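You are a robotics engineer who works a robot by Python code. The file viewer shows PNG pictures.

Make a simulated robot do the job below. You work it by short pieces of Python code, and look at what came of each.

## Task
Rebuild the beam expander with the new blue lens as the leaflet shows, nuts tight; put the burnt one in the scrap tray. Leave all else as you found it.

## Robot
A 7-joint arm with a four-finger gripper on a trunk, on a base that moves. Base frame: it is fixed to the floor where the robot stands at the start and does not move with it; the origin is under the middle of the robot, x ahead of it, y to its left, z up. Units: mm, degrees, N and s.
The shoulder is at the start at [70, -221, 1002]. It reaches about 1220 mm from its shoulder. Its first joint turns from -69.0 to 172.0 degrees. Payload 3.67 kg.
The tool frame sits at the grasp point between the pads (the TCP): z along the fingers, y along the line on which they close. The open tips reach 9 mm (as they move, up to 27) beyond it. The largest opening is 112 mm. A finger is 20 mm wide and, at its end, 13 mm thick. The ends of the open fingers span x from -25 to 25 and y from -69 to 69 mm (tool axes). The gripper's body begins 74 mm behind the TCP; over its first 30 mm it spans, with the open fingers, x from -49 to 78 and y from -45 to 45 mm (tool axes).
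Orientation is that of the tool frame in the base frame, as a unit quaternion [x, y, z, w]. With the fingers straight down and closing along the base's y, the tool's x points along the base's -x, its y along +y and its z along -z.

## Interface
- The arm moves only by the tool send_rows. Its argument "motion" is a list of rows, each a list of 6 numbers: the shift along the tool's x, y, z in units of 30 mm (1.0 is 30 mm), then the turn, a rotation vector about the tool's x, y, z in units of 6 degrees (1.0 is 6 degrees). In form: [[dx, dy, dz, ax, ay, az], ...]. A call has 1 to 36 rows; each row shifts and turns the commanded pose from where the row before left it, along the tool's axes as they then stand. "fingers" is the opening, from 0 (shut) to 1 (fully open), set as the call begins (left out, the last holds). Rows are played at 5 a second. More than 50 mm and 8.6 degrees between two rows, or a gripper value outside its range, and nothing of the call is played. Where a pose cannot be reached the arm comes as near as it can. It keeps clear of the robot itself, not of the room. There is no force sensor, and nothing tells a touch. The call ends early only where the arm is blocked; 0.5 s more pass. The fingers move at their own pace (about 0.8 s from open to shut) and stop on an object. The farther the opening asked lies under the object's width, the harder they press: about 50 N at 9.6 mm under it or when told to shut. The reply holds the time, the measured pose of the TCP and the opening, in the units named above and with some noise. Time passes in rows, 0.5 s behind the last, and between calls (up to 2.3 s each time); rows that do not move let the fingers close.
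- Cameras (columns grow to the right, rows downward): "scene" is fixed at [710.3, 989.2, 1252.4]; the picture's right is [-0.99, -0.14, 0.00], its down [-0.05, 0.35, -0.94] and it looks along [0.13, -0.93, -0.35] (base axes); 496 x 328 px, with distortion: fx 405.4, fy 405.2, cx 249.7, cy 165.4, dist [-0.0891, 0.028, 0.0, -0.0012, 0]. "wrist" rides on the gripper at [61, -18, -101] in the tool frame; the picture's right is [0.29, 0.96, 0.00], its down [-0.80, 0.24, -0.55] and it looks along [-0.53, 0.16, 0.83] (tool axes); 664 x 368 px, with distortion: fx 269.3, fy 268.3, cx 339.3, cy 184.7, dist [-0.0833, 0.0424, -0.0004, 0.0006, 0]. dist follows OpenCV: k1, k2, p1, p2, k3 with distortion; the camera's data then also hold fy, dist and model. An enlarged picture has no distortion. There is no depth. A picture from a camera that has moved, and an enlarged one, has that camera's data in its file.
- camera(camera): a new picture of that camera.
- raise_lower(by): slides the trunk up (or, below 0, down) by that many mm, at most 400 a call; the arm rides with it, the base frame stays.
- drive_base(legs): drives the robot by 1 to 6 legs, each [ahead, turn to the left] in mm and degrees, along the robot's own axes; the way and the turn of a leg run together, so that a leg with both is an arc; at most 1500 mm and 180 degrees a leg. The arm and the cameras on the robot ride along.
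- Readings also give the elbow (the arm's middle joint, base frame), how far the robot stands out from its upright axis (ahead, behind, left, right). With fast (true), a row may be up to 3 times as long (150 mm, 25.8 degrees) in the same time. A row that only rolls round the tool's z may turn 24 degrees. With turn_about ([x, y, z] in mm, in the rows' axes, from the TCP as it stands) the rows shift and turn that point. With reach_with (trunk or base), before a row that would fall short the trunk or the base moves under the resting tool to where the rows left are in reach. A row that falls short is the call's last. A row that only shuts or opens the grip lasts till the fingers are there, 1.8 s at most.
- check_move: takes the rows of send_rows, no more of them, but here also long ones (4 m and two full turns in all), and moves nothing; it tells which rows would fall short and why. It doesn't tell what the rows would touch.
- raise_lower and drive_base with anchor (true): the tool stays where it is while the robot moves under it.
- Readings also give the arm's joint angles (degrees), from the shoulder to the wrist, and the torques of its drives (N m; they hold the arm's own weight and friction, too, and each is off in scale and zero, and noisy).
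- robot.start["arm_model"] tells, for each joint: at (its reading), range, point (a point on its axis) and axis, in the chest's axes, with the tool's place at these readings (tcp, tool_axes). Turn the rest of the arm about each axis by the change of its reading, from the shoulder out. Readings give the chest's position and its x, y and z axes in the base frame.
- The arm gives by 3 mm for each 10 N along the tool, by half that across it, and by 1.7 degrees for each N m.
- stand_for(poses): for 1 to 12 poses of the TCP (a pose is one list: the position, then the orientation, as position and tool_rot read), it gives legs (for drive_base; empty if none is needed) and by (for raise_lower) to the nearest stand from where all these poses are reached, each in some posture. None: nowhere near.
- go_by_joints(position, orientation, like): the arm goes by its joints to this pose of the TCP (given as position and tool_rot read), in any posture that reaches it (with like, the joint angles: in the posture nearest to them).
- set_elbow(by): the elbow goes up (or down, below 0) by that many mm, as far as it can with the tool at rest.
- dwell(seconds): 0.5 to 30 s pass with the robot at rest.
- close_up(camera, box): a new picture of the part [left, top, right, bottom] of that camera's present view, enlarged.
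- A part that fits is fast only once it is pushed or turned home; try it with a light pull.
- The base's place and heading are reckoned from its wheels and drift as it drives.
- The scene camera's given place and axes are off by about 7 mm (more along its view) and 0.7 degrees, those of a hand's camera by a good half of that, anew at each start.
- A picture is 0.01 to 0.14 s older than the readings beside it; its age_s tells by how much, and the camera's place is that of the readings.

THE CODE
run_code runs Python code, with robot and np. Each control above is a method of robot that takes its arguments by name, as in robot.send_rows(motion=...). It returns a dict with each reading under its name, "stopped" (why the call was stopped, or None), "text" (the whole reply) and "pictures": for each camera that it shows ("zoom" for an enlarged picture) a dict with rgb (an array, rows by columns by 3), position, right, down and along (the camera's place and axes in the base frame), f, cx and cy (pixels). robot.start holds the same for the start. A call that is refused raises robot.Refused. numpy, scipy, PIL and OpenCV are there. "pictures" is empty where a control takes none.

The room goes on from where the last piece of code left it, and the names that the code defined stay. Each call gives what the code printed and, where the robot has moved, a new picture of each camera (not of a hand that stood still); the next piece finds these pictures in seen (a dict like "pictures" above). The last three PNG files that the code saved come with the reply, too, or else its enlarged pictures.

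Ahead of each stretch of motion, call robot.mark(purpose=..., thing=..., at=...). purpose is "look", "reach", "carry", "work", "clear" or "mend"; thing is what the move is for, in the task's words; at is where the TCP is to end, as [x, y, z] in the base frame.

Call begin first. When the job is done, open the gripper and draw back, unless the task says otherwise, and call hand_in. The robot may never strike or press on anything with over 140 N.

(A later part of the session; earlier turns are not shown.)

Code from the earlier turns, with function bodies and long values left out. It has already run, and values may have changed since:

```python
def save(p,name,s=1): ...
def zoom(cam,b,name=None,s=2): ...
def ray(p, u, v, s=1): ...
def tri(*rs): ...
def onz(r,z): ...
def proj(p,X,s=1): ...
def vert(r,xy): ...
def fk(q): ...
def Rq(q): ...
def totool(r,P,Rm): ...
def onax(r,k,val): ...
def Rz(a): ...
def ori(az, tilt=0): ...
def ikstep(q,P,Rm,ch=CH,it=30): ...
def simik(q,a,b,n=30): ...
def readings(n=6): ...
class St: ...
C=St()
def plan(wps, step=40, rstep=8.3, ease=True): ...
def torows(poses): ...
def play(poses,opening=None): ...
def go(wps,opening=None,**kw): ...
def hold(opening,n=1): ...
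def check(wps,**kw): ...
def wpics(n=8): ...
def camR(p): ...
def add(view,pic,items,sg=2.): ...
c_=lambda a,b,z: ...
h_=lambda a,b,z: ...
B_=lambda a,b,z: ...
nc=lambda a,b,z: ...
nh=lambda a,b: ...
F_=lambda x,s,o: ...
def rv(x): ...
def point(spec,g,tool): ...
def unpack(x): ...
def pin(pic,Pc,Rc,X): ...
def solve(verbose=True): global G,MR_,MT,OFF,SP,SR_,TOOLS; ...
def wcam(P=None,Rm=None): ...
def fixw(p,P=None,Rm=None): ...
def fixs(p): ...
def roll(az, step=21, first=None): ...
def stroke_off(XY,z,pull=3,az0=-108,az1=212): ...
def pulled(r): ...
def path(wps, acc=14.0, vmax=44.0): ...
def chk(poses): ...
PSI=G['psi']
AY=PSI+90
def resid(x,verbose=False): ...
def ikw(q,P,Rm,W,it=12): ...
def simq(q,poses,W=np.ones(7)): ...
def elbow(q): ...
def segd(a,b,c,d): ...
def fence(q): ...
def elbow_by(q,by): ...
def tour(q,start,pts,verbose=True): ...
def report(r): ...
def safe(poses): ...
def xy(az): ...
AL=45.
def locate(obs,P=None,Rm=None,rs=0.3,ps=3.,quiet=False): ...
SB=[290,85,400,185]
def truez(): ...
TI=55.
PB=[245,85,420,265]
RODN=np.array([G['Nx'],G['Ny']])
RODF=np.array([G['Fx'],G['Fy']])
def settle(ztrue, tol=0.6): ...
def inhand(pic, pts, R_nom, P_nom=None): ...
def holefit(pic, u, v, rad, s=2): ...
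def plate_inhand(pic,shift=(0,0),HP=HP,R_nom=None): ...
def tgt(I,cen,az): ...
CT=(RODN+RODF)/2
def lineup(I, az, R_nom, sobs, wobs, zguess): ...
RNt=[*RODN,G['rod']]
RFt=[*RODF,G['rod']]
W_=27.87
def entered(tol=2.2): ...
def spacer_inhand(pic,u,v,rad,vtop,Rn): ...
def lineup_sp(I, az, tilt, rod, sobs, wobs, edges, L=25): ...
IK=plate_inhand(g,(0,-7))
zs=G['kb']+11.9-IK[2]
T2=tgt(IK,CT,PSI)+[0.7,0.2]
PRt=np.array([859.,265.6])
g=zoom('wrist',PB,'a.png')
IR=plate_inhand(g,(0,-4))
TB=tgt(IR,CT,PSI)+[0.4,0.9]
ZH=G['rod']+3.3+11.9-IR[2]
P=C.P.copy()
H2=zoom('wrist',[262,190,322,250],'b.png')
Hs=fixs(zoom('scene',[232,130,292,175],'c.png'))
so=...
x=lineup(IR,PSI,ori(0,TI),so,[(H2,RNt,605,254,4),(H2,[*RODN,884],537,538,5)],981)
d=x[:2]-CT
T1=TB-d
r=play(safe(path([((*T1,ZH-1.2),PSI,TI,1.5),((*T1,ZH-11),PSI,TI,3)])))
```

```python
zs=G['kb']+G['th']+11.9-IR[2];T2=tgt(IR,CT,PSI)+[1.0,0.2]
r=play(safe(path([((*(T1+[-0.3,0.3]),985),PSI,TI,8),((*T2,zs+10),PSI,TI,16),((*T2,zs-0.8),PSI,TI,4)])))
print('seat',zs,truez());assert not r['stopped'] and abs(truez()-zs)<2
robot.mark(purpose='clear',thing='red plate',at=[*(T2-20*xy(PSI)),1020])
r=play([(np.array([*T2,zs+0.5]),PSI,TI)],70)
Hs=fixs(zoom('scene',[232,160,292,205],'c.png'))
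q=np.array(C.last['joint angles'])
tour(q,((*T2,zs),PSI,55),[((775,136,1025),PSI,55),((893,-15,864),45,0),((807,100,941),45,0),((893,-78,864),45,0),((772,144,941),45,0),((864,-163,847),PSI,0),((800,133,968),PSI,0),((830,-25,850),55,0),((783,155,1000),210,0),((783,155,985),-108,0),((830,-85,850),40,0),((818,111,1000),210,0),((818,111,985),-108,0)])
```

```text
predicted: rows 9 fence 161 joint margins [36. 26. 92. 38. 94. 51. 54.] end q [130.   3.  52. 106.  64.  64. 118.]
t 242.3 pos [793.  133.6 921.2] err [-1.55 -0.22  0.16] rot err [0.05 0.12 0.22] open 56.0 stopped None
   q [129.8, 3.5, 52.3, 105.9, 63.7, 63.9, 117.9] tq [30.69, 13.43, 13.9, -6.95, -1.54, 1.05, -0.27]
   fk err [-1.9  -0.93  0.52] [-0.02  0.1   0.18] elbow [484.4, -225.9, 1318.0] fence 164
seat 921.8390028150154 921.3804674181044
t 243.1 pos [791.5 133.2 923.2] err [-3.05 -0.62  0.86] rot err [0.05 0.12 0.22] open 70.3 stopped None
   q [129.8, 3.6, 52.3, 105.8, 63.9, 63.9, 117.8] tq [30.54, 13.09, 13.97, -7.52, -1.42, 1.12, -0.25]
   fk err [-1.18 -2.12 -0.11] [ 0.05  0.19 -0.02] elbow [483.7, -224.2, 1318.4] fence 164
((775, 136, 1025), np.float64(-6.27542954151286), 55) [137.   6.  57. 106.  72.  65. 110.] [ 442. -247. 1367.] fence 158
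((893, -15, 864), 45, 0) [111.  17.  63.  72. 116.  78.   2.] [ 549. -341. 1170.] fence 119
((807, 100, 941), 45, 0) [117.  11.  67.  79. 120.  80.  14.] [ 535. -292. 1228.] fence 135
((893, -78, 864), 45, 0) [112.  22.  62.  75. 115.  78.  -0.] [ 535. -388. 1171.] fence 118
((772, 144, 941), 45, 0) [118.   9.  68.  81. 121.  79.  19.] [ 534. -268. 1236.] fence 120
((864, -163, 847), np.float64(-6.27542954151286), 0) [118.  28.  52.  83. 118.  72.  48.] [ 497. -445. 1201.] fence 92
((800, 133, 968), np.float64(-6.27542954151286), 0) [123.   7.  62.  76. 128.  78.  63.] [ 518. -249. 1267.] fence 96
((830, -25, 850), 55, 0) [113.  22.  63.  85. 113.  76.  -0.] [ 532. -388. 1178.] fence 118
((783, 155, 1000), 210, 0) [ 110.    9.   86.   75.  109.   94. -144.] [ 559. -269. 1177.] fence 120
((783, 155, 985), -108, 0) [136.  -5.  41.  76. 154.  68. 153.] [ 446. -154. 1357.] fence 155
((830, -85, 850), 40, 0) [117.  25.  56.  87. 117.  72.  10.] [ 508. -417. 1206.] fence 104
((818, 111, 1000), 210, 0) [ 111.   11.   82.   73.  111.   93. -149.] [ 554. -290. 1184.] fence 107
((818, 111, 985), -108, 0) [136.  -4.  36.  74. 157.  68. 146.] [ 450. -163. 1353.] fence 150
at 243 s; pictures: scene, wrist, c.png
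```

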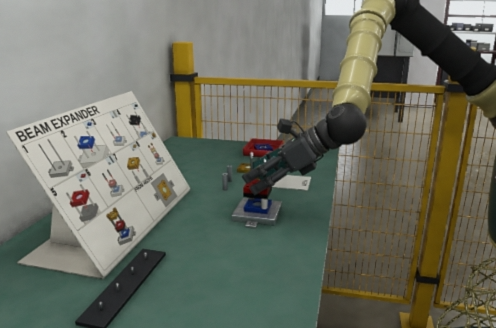

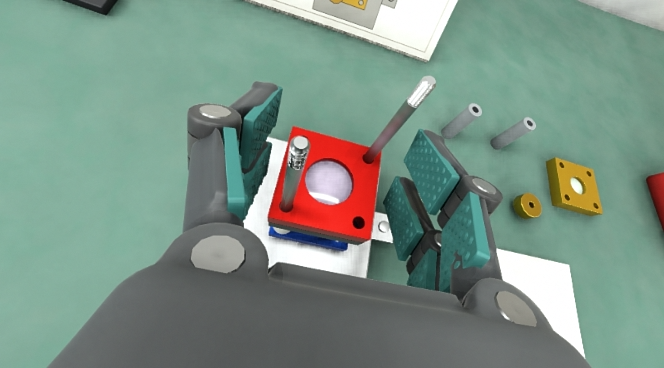

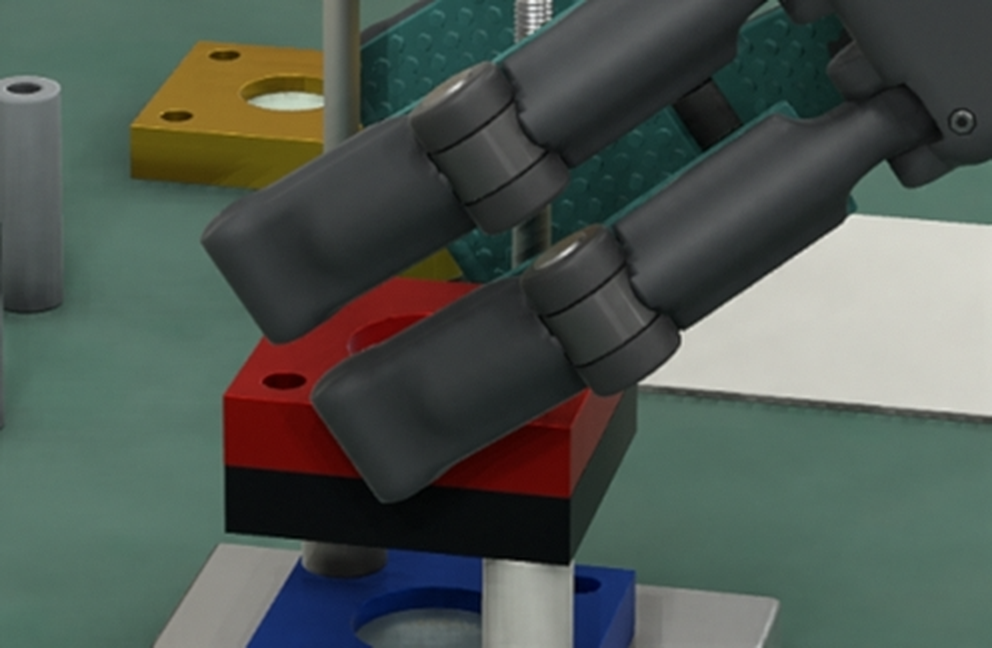

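```python
LN=np.array([904.3,-4.5]);LF=np.array([903.8,-67.6])
T=LN-15*xy(AL)
robot.mark(purpose='reach',thing='long spacer for the far rod',at=[*T,863])
r=play(safe(path([((*(T2-6*xy(PSI)),940),PSI,TI,20,5),((*(T2-18*xy(PSI)),1030),PSI,TI,44,22),((T[0]-12,T[1]+14,1022),35,14,44,50),((*T,935),AL,0,44)])))
r=play(safe(path([((*T,880),AL,0,25,4),((*T,863),AL,0,10)])),28)
a=zoom('wrist',SB,'a.png')
```

```text
predicted: rows 15 fence 112 joint margins [34. 27. 81. 38. 45. 32. 54.] end q [115.  16.  65.  70. 119.  83.   1.]
t 246.6 pos [891.8 -16.4 936.4] err [-1.89 -1.29  1.4 ] rot err [0.12 0.3  0.03] open 70.3 stopped None
   q [114.4, 16.8, 65.4, 69.8, 118.2, 83.3, 1.2] tq [38.64, 1.64, 17.3, -5.63, -0.32, 0.52, -0.18]
   fk err [-2.15 -2.75  1.05] [ 0.2   0.25 -0.01] elbow [538.5, -340.2, 1196.0] fence 134
   predicted: rows 6 fence 134 joint margins [ 56.  40.  82.  68.  46.  32. 169.] end q [111.  17.  64.  72. 116.  78.   3.]
t 248.3 pos [892.5 -16.8 861.9] err [-1.19 -1.69 -1.1 ] rot err [ 0.12  0.3  -0.08] open 27.7 stopped None
   q [110.7, 17.2, 63.6, 71.9, 115.7, 78.5, 2.5] tq [38.94, 2.45, 18.55, -5.07, -0.24, 0.53, -0.23]
   fk err [-1.11 -4.21 -0.86] [ 0.08  0.26 -0.11] elbow [553.5, -345.9, 1165.3] fence 134
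at 248 s; pictures: scene, wrist, a.png
```

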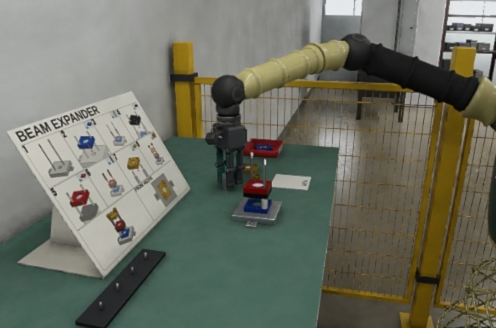

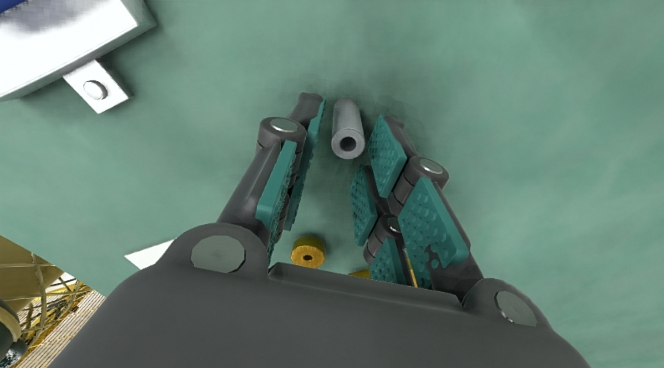

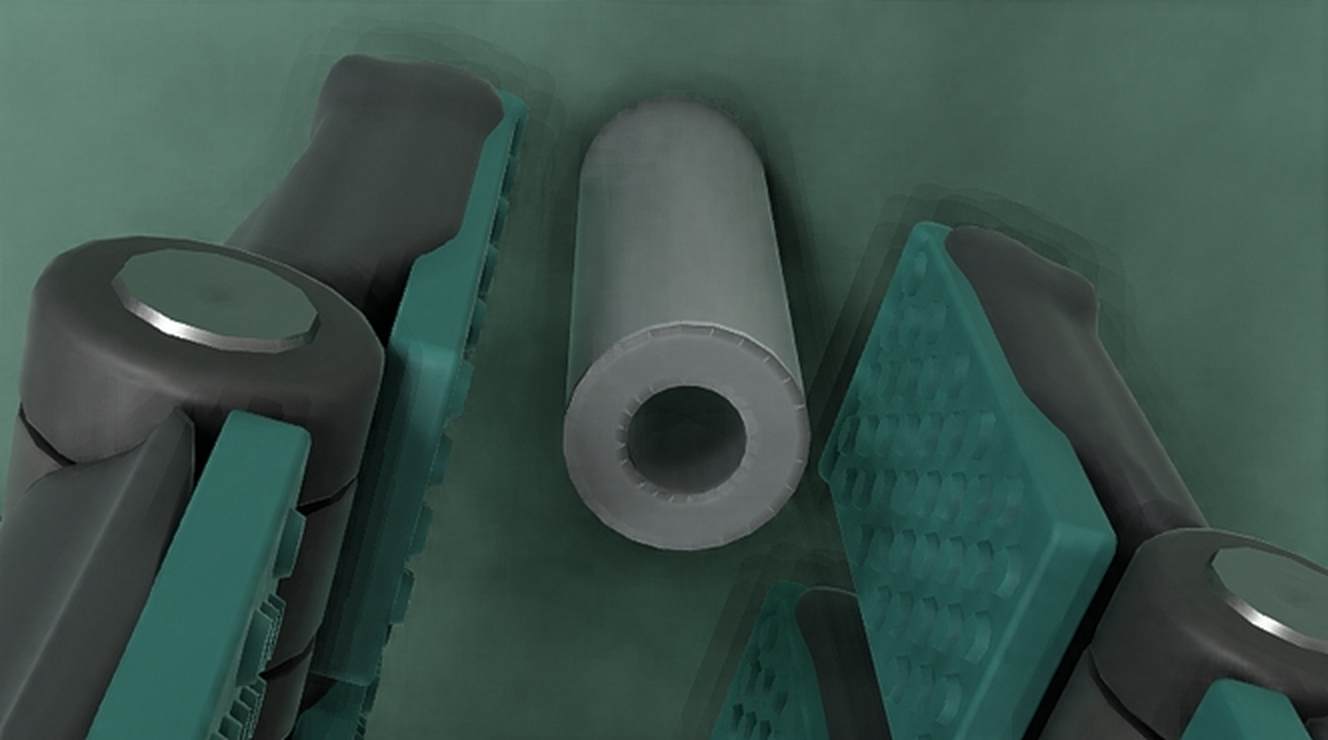

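```python
z0=truez()
r=hold(7);zg=(z0+truez())/2
assert 12<r['opening']<16
g=zoom('wrist',SB,'a.png')
IS=spacer_inhand(g,697,443,58,865-zg,ori(0,0))
T1=tgt(np.r_[IS[0],IS[1]],RODF,AL)+[0.8,1.0];ZH=G['rod']+4.5+45-IS[2]
robot.mark(purpose='carry',thing='long spacer: onto the far rod',at=[*T1,938])
P=C.P.copy()
r=play(safe(path([((*P[:2],885),AL,0,20,5),((*P[:2],1036),AL,0,44,60),((*T1,1034),AL,0,44,14),((*T1,ZH),AL,0,8)])))
H=zoom('wrist',[235,0,415,165],'b.png');Hs=fixs(zoom('scene',[232,135,280,167],'c.png'))
```

```text
t 248.9 pos [892.7 -17.  861.6] err [-0.99 -1.89 -1.4 ] rot err [ 0.12  0.3  -0.08] open 14.4 stopped None
   q [110.7, 17.2, 63.6, 71.9, 115.7, 78.5, 2.4] tq [38.67, 2.04, 18.13, -5.13, -0.19, 0.64, -0.25]
   fk err [-1.02 -4.2  -0.95] [ 0.08  0.27 -0.01] elbow [553.5, -345.9, 1165.3] fence 134
hole px [702.4 447.1] in hand [17.48  0.29  3.08]
   predicted: rows 11 fence 134 joint margins [ 49.  34.  77.  64.  41.  26. 160.] end q [121.  11.  69.  75. 123.  85.  12.]
t 251.6 pos [ 805.5  100.  1012.8] err [-1.26  0.72  0.71] rot err [0.12 0.3  0.03] open 14.4 stopped None
   q [120.5, 11.2, 69.5, 75.3, 122.7, 85.6, 12.4] tq [35.88, 7.75, 16.92, -6.35, -0.26, 0.56, -0.29]
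   fk err [-1.16 -1.71  1.76] [ 0.17  0.22 -0.07] elbow [520.6, -288.8, 1251.8] fence 148
at 252 s; pictures: scene, wrist, a.png, b.png, c.png
```

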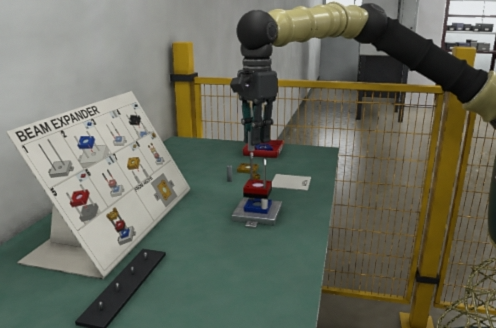

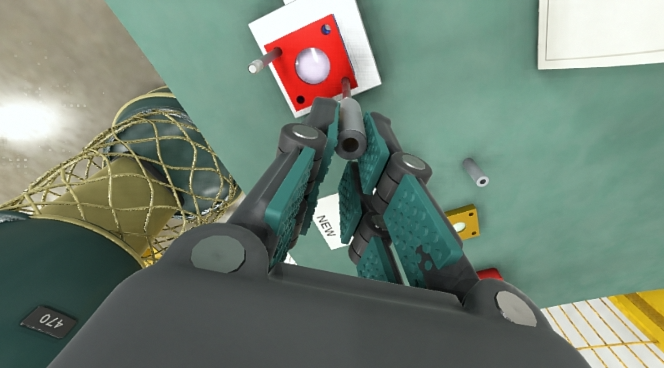

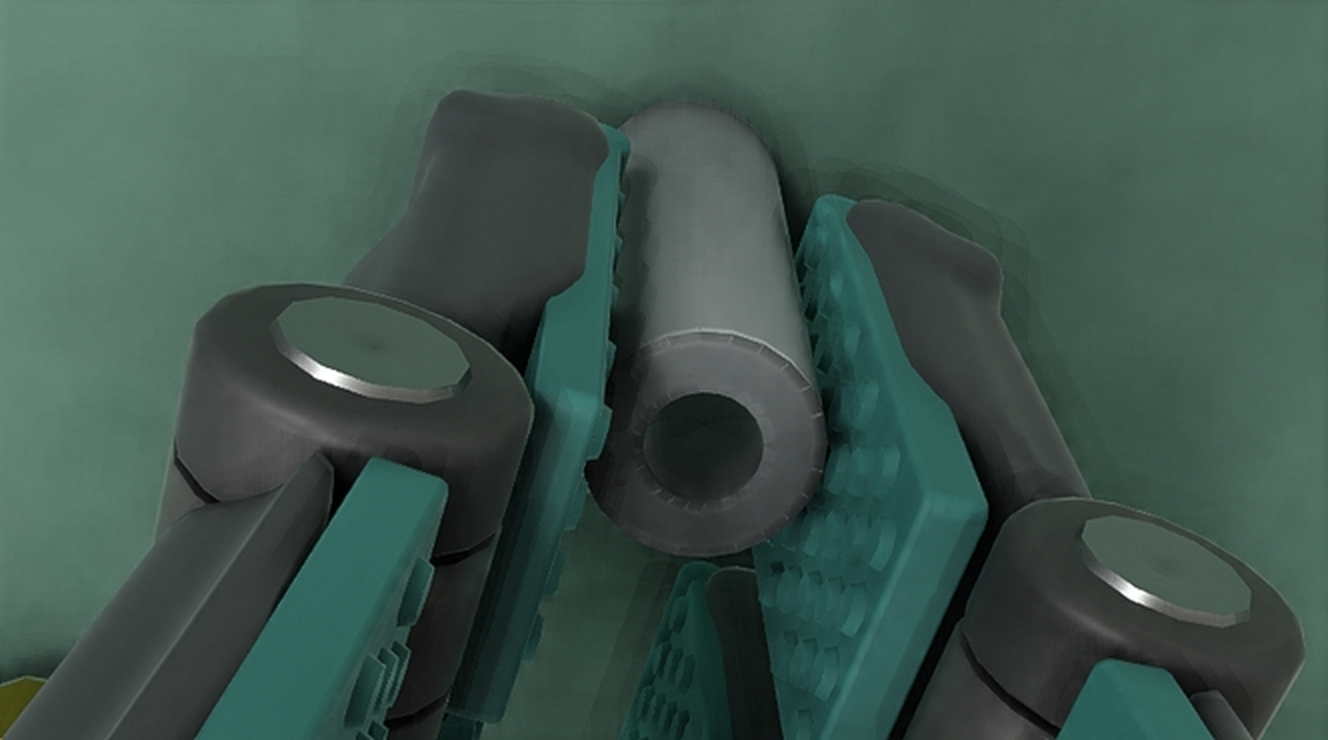

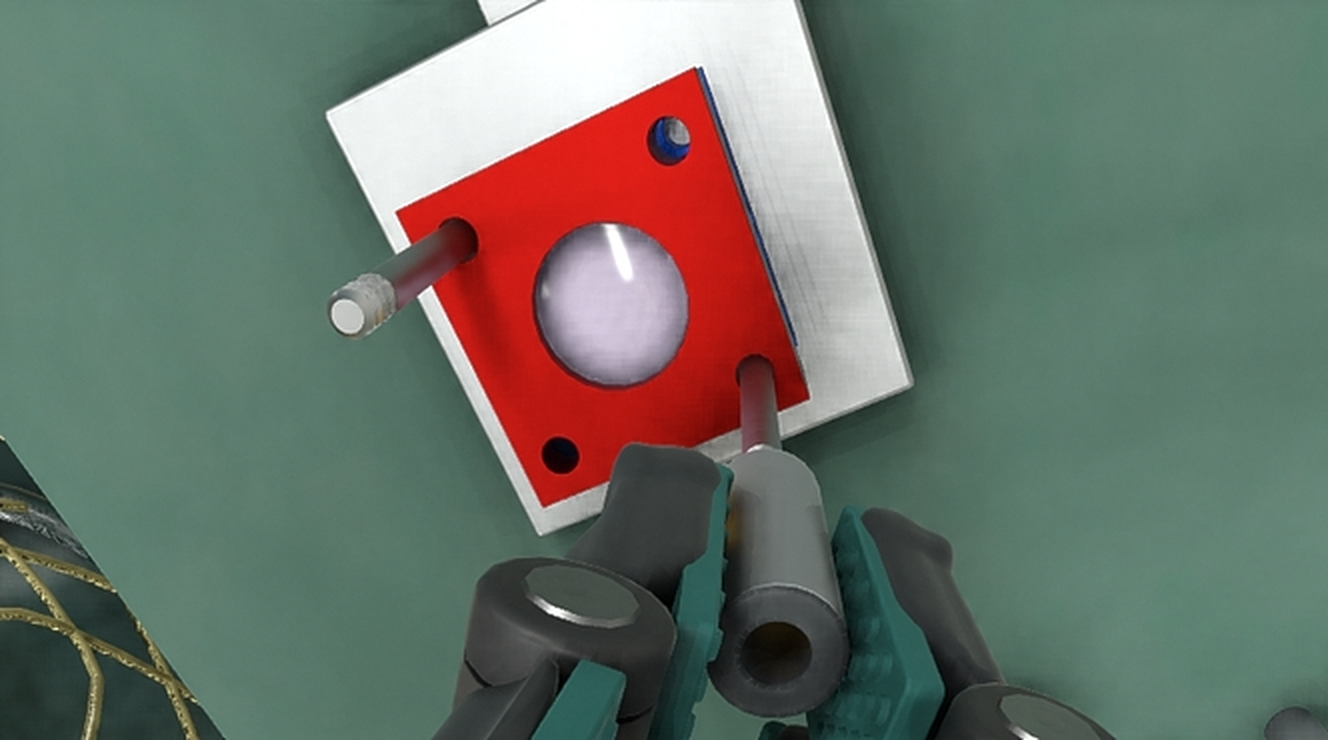

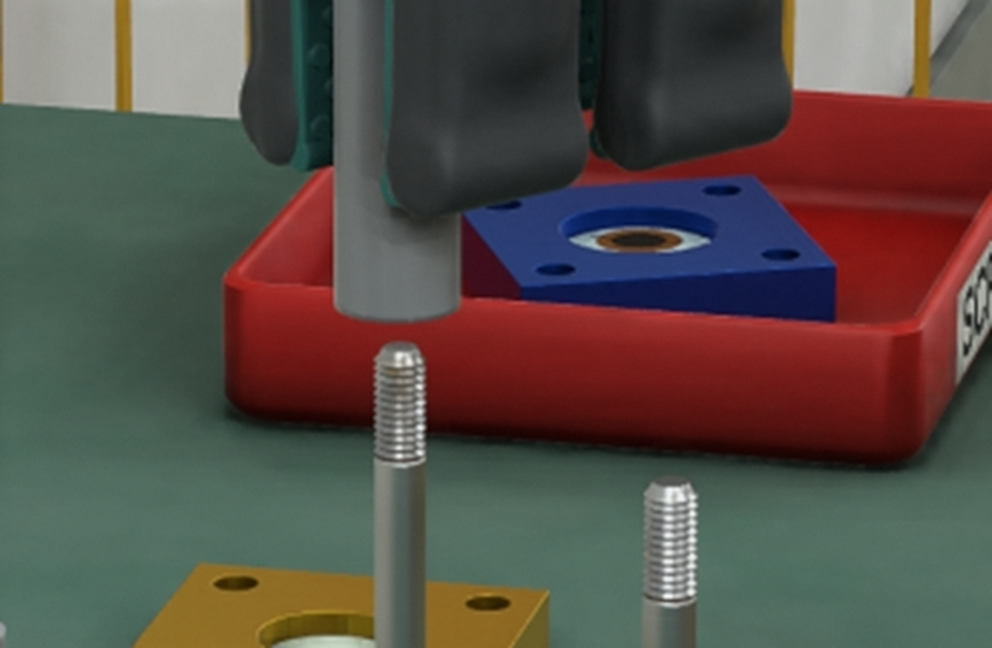

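```python
Bp=lambda a_,b_:point(B_(a_,b_,'bb'),G,None)
d=lineup_sp(IS,AL,0,RODF,[(Hs,-2.5,-43)],[(H,RNt,348,316,2),(H,Bp(-1,1),325,113,3),(H,Bp(-1,-1),540,536,3),(H,Bp(1,-1),914,385,3)],[(H,744,443,1),(H,780,441,-1)],L=45)
assert np.linalg.norm(d)<2.5
T1=T1-d
r=play(safe(path([((*T1,ZH-2),AL,0,2),((*T1,ZH-12),AL,0,3.5)])))
ok=entered()
Hs=fixs(zoom('scene',[232,135,280,167],'c.png'))
```

```text
bottom - rod [0.16 0.86] gap 5.490197513308999 rot [0.14 0.24 0.  ] sd [0.14 0.28 0.39 0.14 0.11 0.18] res [ 0.  -0.2 -0.2  0.3 -0.7 -0.4 -0.4  0.3 -0.1  0.4 -1.1  1.5  0.6  1.   0.  -0.5 -0.1  0.8]
   predicted: rows 5 fence 148 joint margins [ 50.  34.  78.  68.  42.  30. 159.] end q [120.  11.  69.  76. 122.  85.  13.]
t 252.8 pos [ 806.6   97.8 1001.3] err [-0.   -0.62  1.21] rot err [0.27 0.24 0.03] open 14.4 stopped None
   q [119.9, 11.4, 69.1, 76.0, 122.3, 84.7, 12.6] tq [35.15, 7.38, 17.4, -6.77, -0.66, 0.53, -0.34]
   fk err [-0.81 -1.86  0.64] [ 0.2   0.31 -0.03] elbow [526.0, -293.2, 1248.4] fence 148
z above command 0.92
at 253 s; pictures: scene, wrist, c.png
```

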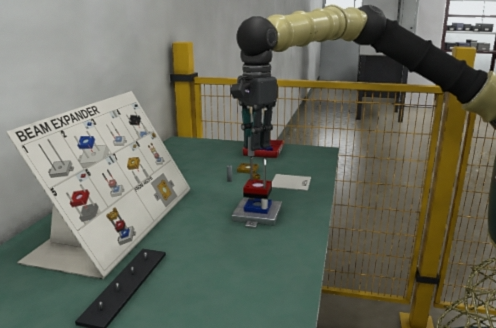

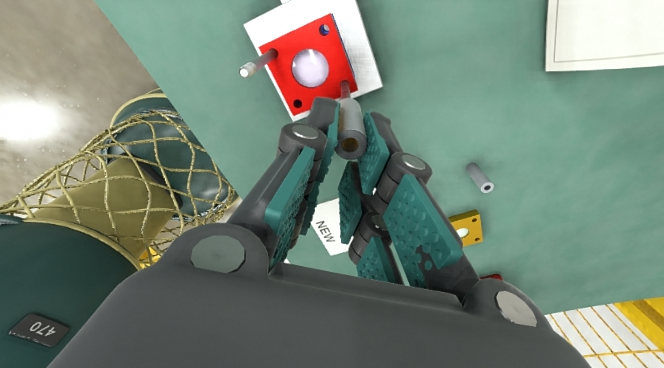

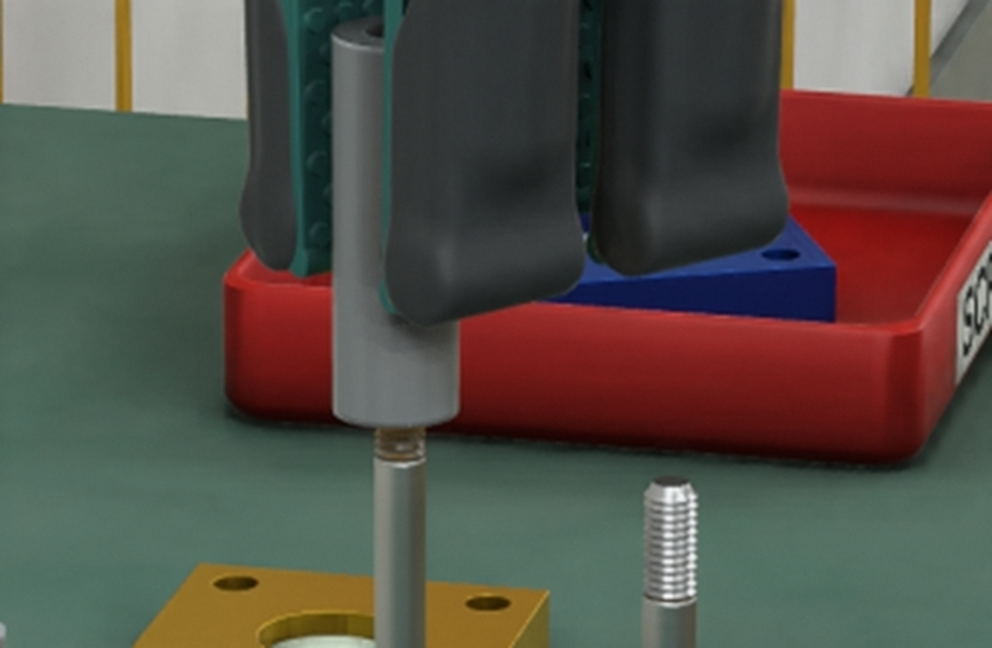

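```python
zs=G['kb']+2*G['th']+45.1-IS[2];T2=T1+[-0.3,0.2]
r=play(safe(path([((*T2,988),AL,0,10),((*T2,zs+10),AL,0,18),((*T2,zs-0.8),AL,0,4)])))
print('seat',zs,truez());assert not r['stopped'] and abs(truez()-zs)<2
robot.mark(purpose='clear',thing='long spacer on the far rod',at=[*T2,1010])
r=hold(28)
T=LF-15*xy(AL)+[1.2,1.2]
robot.mark(purpose='reach',thing='long spacer for the near rod',at=[*T,863])
r=play(safe(path([((*T2,1000),AL,0,30),((*T2,1020),AL,0,35,14),((*T,1000),AL,0,44,70),((*T,880),AL,0,44,4),((*T,863.3),AL,0,10)])))
a=zoom('wrist',SB,'a.png')
c=holefit(a,695,460,58);c=holefit(a,*c,58);print('before grip',c)
```

```text
predicted: rows 8 fence 148 joint margins [ 50.  34.  78.  65.  42.  31. 158.] end q [117.  12.  67.  79. 120.  80.  14.]
t 254.6 pos [805.5  97.3 940. ] err [-0.8  -1.32  3.06] rot err [ 0.21  0.09 -0.08] open 13.7 stopped None
   q [117.1, 11.9, 67.3, 79.1, 119.8, 80.2, 14.2] tq [33.77, 6.38, 14.92, -5.59, -0.53, 0.73, -0.12]
   fk err [-1.08 -2.1   2.35] [0.24 0.14 0.03] elbow [535.5, -295.8, 1222.6] fence 147
seat 937.7415002790158 939.6448972218909
t 255.2 pos [805.5  97.2 934.6] err [-0.8  -1.42 -2.34] rot err [ 0.26 -0.02 -0.08] open 27.5 stopped None
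   q [117.0, 11.9, 67.2, 79.2, 119.7, 80.0, 14.3] tq [36.19, 5.52, 18.54, -6.56, -0.22, 0.66, -0.26]
   fk err [-0.92 -2.16 -0.19] [ 0.24  0.11 -0.01] elbow [535.9, -296.1, 1221.3] fence 147
   predicted: rows 14 fence 118 joint margins [ 49.  34.  78.  65.  41.  28. 158.] end q [111.  22.  63.  74. 114.  79.   0.]
t 258.5 pos [894.9 -76.8 862.6] err [ 0.51  0.21 -0.7 ] rot err [ 0.02  0.26 -0.08] open 27.5 stopped None
   q [111.1, 22.1, 63.2, 74.2, 114.4, 78.8, 0.0] tq [38.74, 0.81, 18.34, -5.34, -0.28, 0.66, -0.37]
   fk err [-0.53 -0.58 -1.32] [-0.02  0.25 -0.02] elbow [539.0, -384.6, 1164.8] fence 118
before grip (688.788818359375, 463.20953369140625)
at 258 s; pictures: scene, wrist, a.png
```

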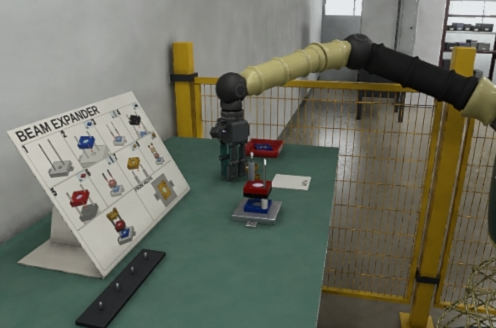

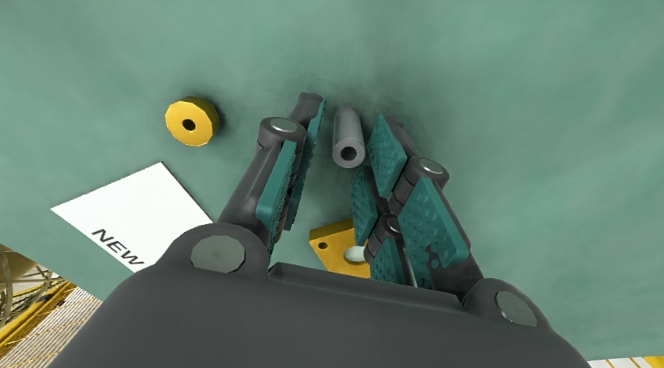

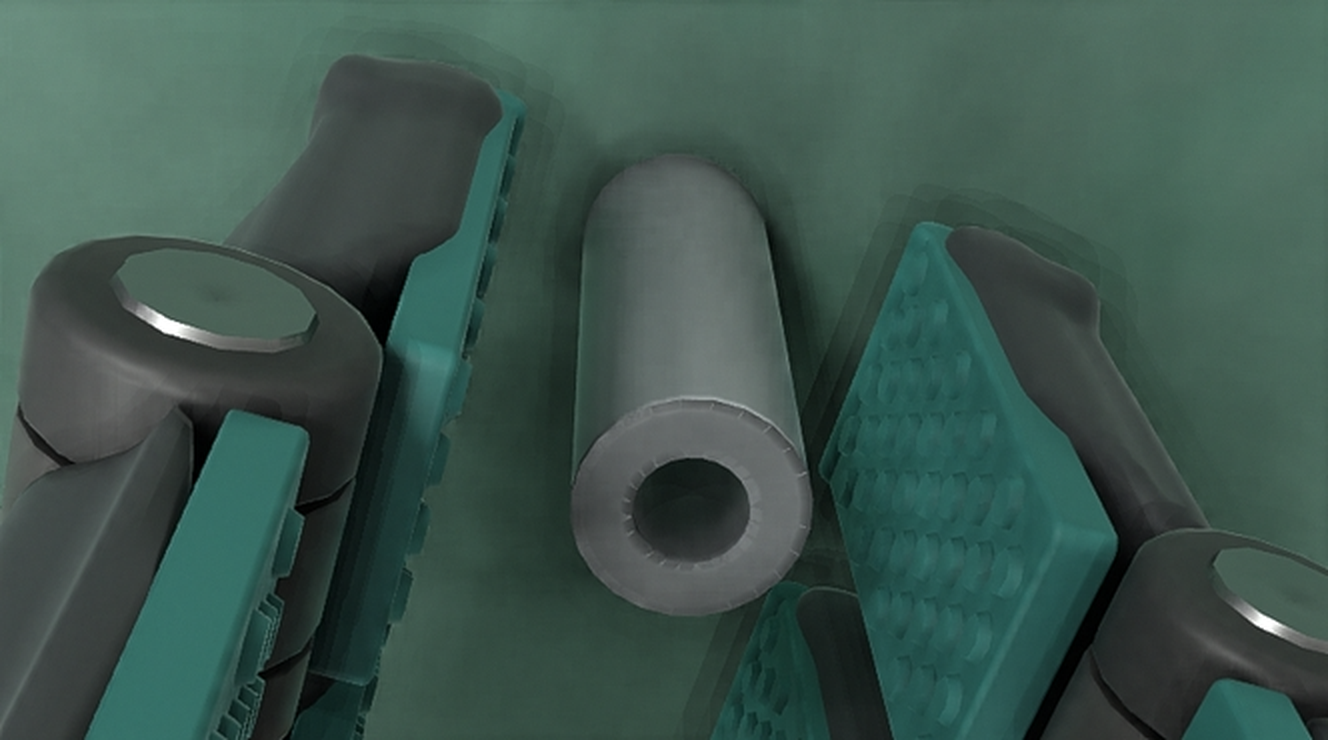

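```python
z0=truez()
r=hold(7);zg=(z0+truez())/2
assert 12<r['opening']<16
g=zoom('wrist',SB,'a.png')
IS=spacer_inhand(g,694,511,56,865-zg,ori(0,0))
T1=tgt(np.r_[IS[0],IS[1]],RODN,AL)+[0.5,0.5];ZH=G['rod']+4+45-IS[2]
robot.mark(purpose='carry',thing='long spacer: onto the near rod',at=[*T1,938])
P=C.P.copy()
r=play(safe(path([((*P[:2],885),AL,0,20,5),((*P[:2],1036),AL,0,44,70),((*T1,1034),AL,0,44,14),((*T1,ZH),AL,0,8)])))
H=zoom('wrist',[300,0,480,165],'b.png');Hs=fixs(zoom('scene',[232,135,280,167],'c.png'))
```

```text
t 259.2 pos [895.4 -76.9 863. ] err [ 1.01  0.11 -0.3 ] rot err [ 0.12  0.3  -0.08] open 14.5 stopped None
   q [111.1, 22.1, 63.2, 74.1, 114.4, 78.8, -0.1] tq [37.83, 0.41, 18.64, -5.29, -0.26, 0.57, -0.31]
   fk err [ 0.18 -1.05 -0.97] [-0.    0.21 -0.01] elbow [539.0, -384.6, 1164.8] fence 118
hole px [677.8 503.9] in hand [13.33  0.43  2.52]
   predicted: rows 14 fence 118 joint margins [ 48.  31.  76.  67.  40.  26. 155.] end q [121.   8.  70.  77. 123.  84.  17.]
t 262.4 pos [ 773.4  148.  1012.7] err [-0.68  2.14  0.56] rot err [ 0.12  0.3  -0.08] open 14.5 stopped None
   q [121.2, 8.2, 70.5, 77.0, 123.6, 84.6, 16.8] tq [34.48, 9.76, 17.38, -7.2, -0.32, 0.58, -0.25]
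   fk err [-0.55 -0.77  0.67] [ 0.05  0.2  -0.05] elbow [520.2, -262.3, 1259.5] fence 156
at 262 s; pictures: scene, wrist, a.png, b.png, c.png
```

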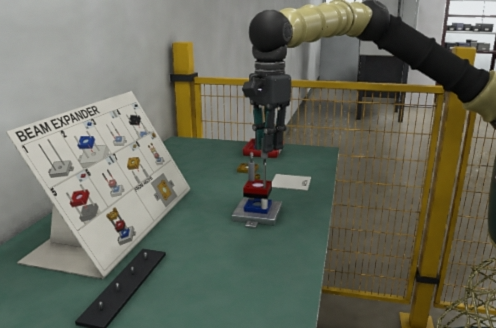

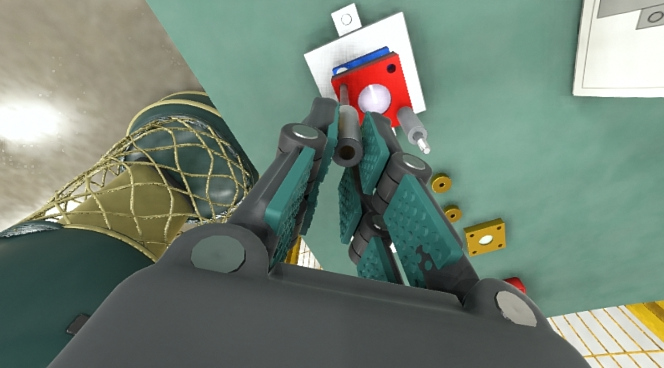

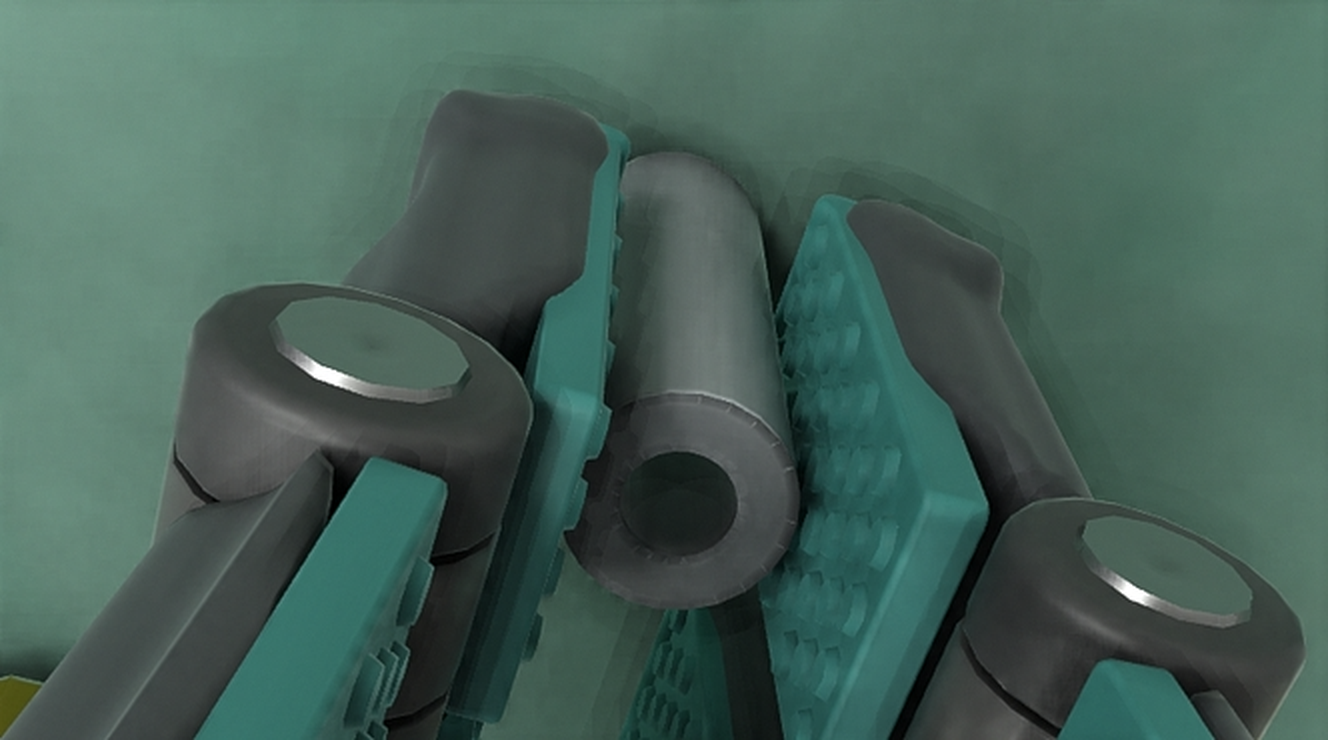

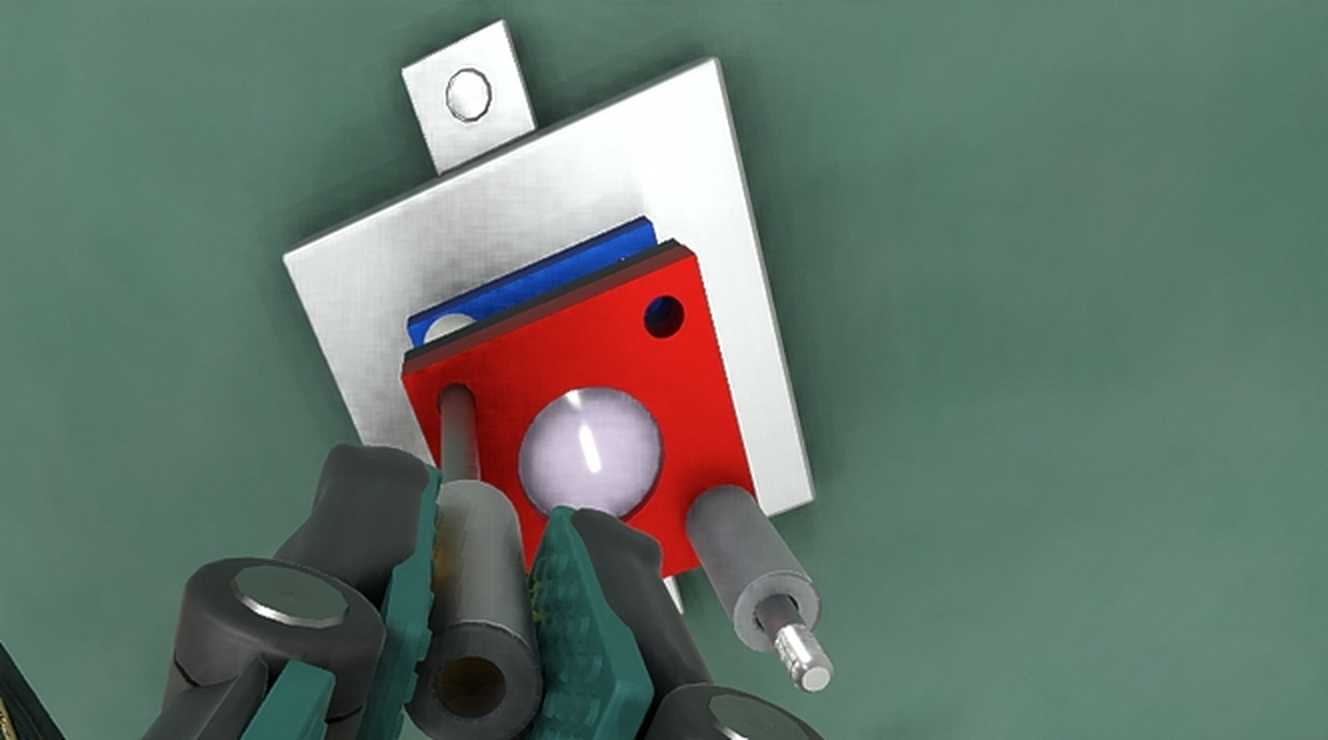

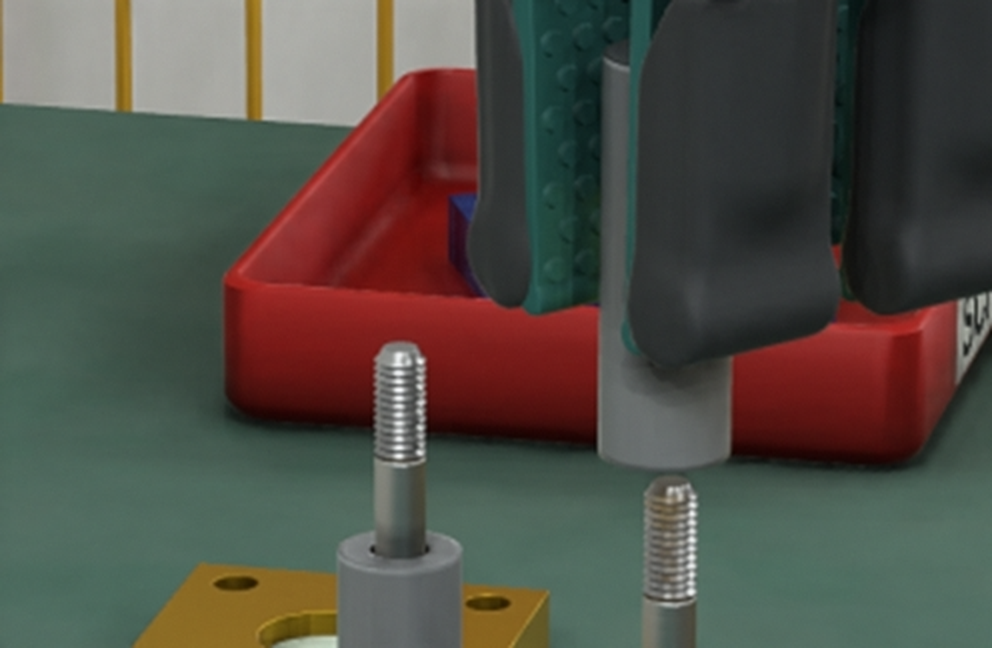

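```python
d=lineup_sp(IS,AL,0,RODN,[(Hs,-5.5,-31)],[(H,RFt,816,679,2),(H,Bp(-1,1),282,258,3),(H,Bp(1,1),718,59,3),(H,Bp(1,-1),816,498,3)],[(H,442,465,1),(H,479,465,-1)],L=45)
assert np.linalg.norm(d)<2.8
T1=T1-d
r=play(safe(path([((*T1,ZH-1),AL,0,2),((*T1,ZH-11),AL,0,3.5)])))
ok=entered()
Hs=fixs(zoom('scene',[232,135,280,167],'c.png'))
```

```text
bottom - rod [0.5  1.41] gap 4.151061840806506 rot [ 0.11  0.07 -0.05] sd [0.14 0.43 0.39 0.16 0.11 0.17] res [-0.  -0.3  0.4  0.2 -0.2 -0.5 -0.3 -0.5 -0.2  0.9 -0.5  0.4  0.4  0.3 -0.2 -0.   0.8  0.1]
   predicted: rows 4 fence 155 joint margins [ 49.  31.  77.  66.  41.  31. 155.] end q [121.   9.  70.  78. 123.  84.  17.]
t 263.7 pos [ 773.1  145.7 1001.5] err [-0.48  1.24  0.36] rot err [0.12 0.3  0.03] open 14.5 stopped None
   q [120.7, 8.5, 70.2, 77.8, 123.2, 83.7, 17.0] tq [34.53, 9.76, 17.17, -6.83, -0.53, 0.94, -0.22]
   fk err [-0.29 -0.56  0.64] [0.2  0.23 0.04] elbow [524.0, -264.5, 1255.8] fence 155
z above command 0.5
at 264 s; pictures: scene, wrist, c.png
```

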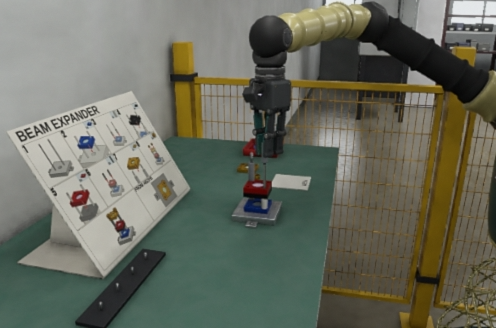

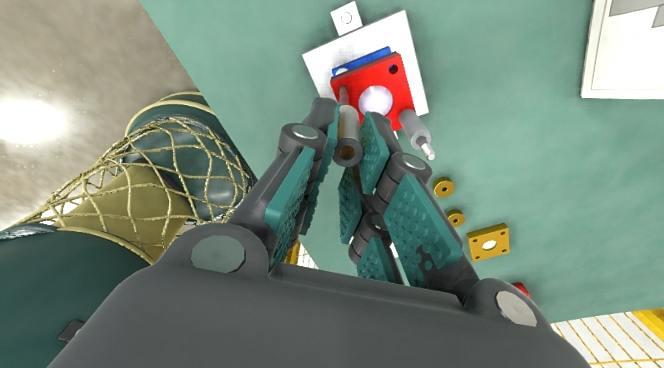

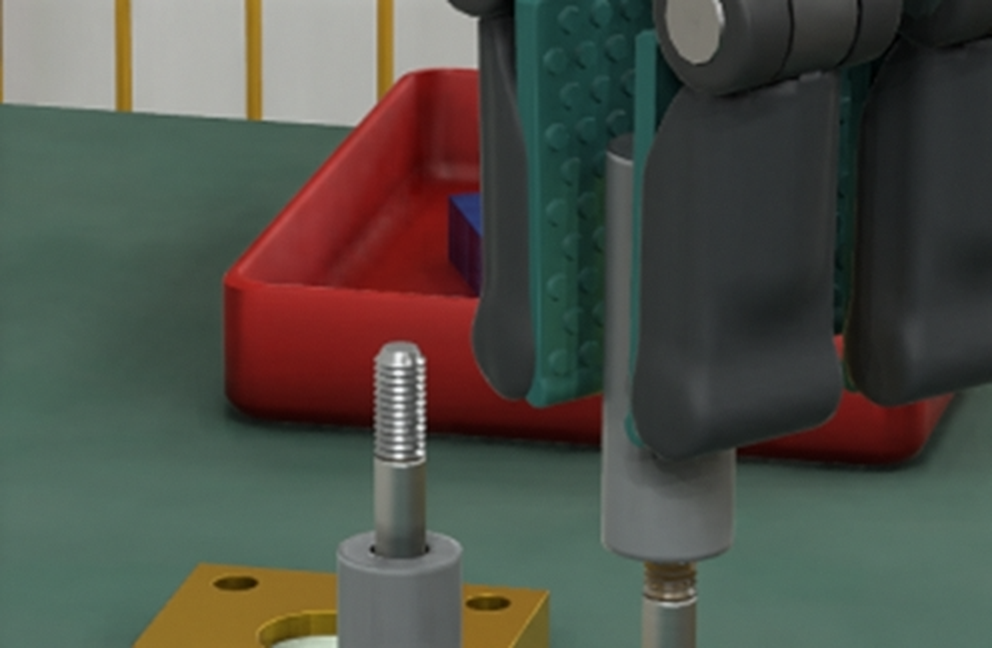

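```python
zs=G['kb']+2*G['th']+45.1-IS[2];T2=T1+[0,0.2]
r=play(safe(path([((*T2,988),AL,0,10),((*T2,zs+10),AL,0,18),((*T2,zs-0.3),AL,0,4)])))
print('seat',zs,truez());assert not r['stopped'] and abs(truez()-zs)<2.5
robot.mark(purpose='clear',thing='long spacer on the near rod',at=[*T2,1005])
r=hold(28)
r=play(safe(path([((*T2,1004),AL,0,30)])))
Hs=fixs(zoom('scene',[228,140,298,200],'c.png'))
PYt=np.array([864.3,-162.3])
robot.mark(purpose='reach',thing='yellow plate',at=[*PYt,848])
r=play(safe(path([((*T2,1020),AL,0,30,12),((*PYt,990),AY,0,44,80),((*PYt,866),AY,0,44,4),((*PYt,848),AY,0,8)])),70)
YB=[255,60,445,250]
a=zoom('wrist',YB,'a.png')
```

```text
predicted: rows 8 fence 155 joint margins [ 49.  32.  77.  63.  41.  32. 153.] end q [118.   9.  68.  81. 120.  79.  19.]
t 265.7 pos [772.1 144.3 937.9] err [-1.48 -0.36 -0.09] rot err [0.12 0.3  0.03] open 13.3 stopped None
   q [118.2, 8.6, 67.4, 80.9, 121.2, 78.7, 18.4] tq [35.59, 8.81, 17.63, -7.13, -0.49, 0.71, -0.25]
   fk err [-0.44  0.83 -0.64] [0.1  0.21 0.07] elbow [534.3, -265.5, 1235.0] fence 155
seat 938.2936574921868 937.624876320122
t 266.2 pos [772.4 144.8 937.2] err [-1.18  0.14 -0.79] rot err [0.12 0.3  0.03] open 27.9 stopped None
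   q [118.2, 8.6, 67.5, 80.9, 121.2, 78.7, 18.3] tq [35.58, 8.77, 18.33, -6.77, -0.37, 0.65, -0.3]
   fk err [-0.72  1.6   0.1 ] [0.19 0.2  0.22] elbow [533.1, -266.6, 1234.3] fence 155
   predicted: rows 5 fence 155 joint margins [ 49.  31.  78.  63.  40.  32. 154.] end q [121.   8.  69.  78. 124.  83.  17.]
t 267.6 pos [ 773.3  144.5 1004.3] err [-0.28 -0.16  0.3 ] rot err [0.12 0.3  0.03] open 27.9 stopped None
   q [121.2, 8.4, 69.7, 77.9, 123.7, 83.5, 16.8] tq [35.93, 9.91, 17.38, -6.82, -0.16, 0.68, -0.37]
   fk err [-0.68  1.16 -0.25] [0.09 0.19 0.09] elbow [518.2, -265.8, 1258.2] fence 155
   predicted: rows 15 fence 47 joint margins [ 48.  31.  77.  61.  40.  27. 132.] end q [110.  33.  66.  83. 108.  80. -39.]
t 271.2 pos [ 864.  -162.2  847.1] err [-0.3  0.1 -0.9] rot err [ 0.09  0.08 -0.21] open 69.7 stopped None
   q [110.0, 32.4, 65.7, 82.6, 108.9, 79.7, -38.7] tq [36.63, -2.85, 21.02, -4.19, -0.1, 0.58, -0.23]
   fk err [-0.23  1.02 -1.08] [ 0.11  0.25 -0.18] elbow [502.3, -472.3, 1143.1] fence 49
at 271 s; pictures: scene, wrist, c.png, a.png
```

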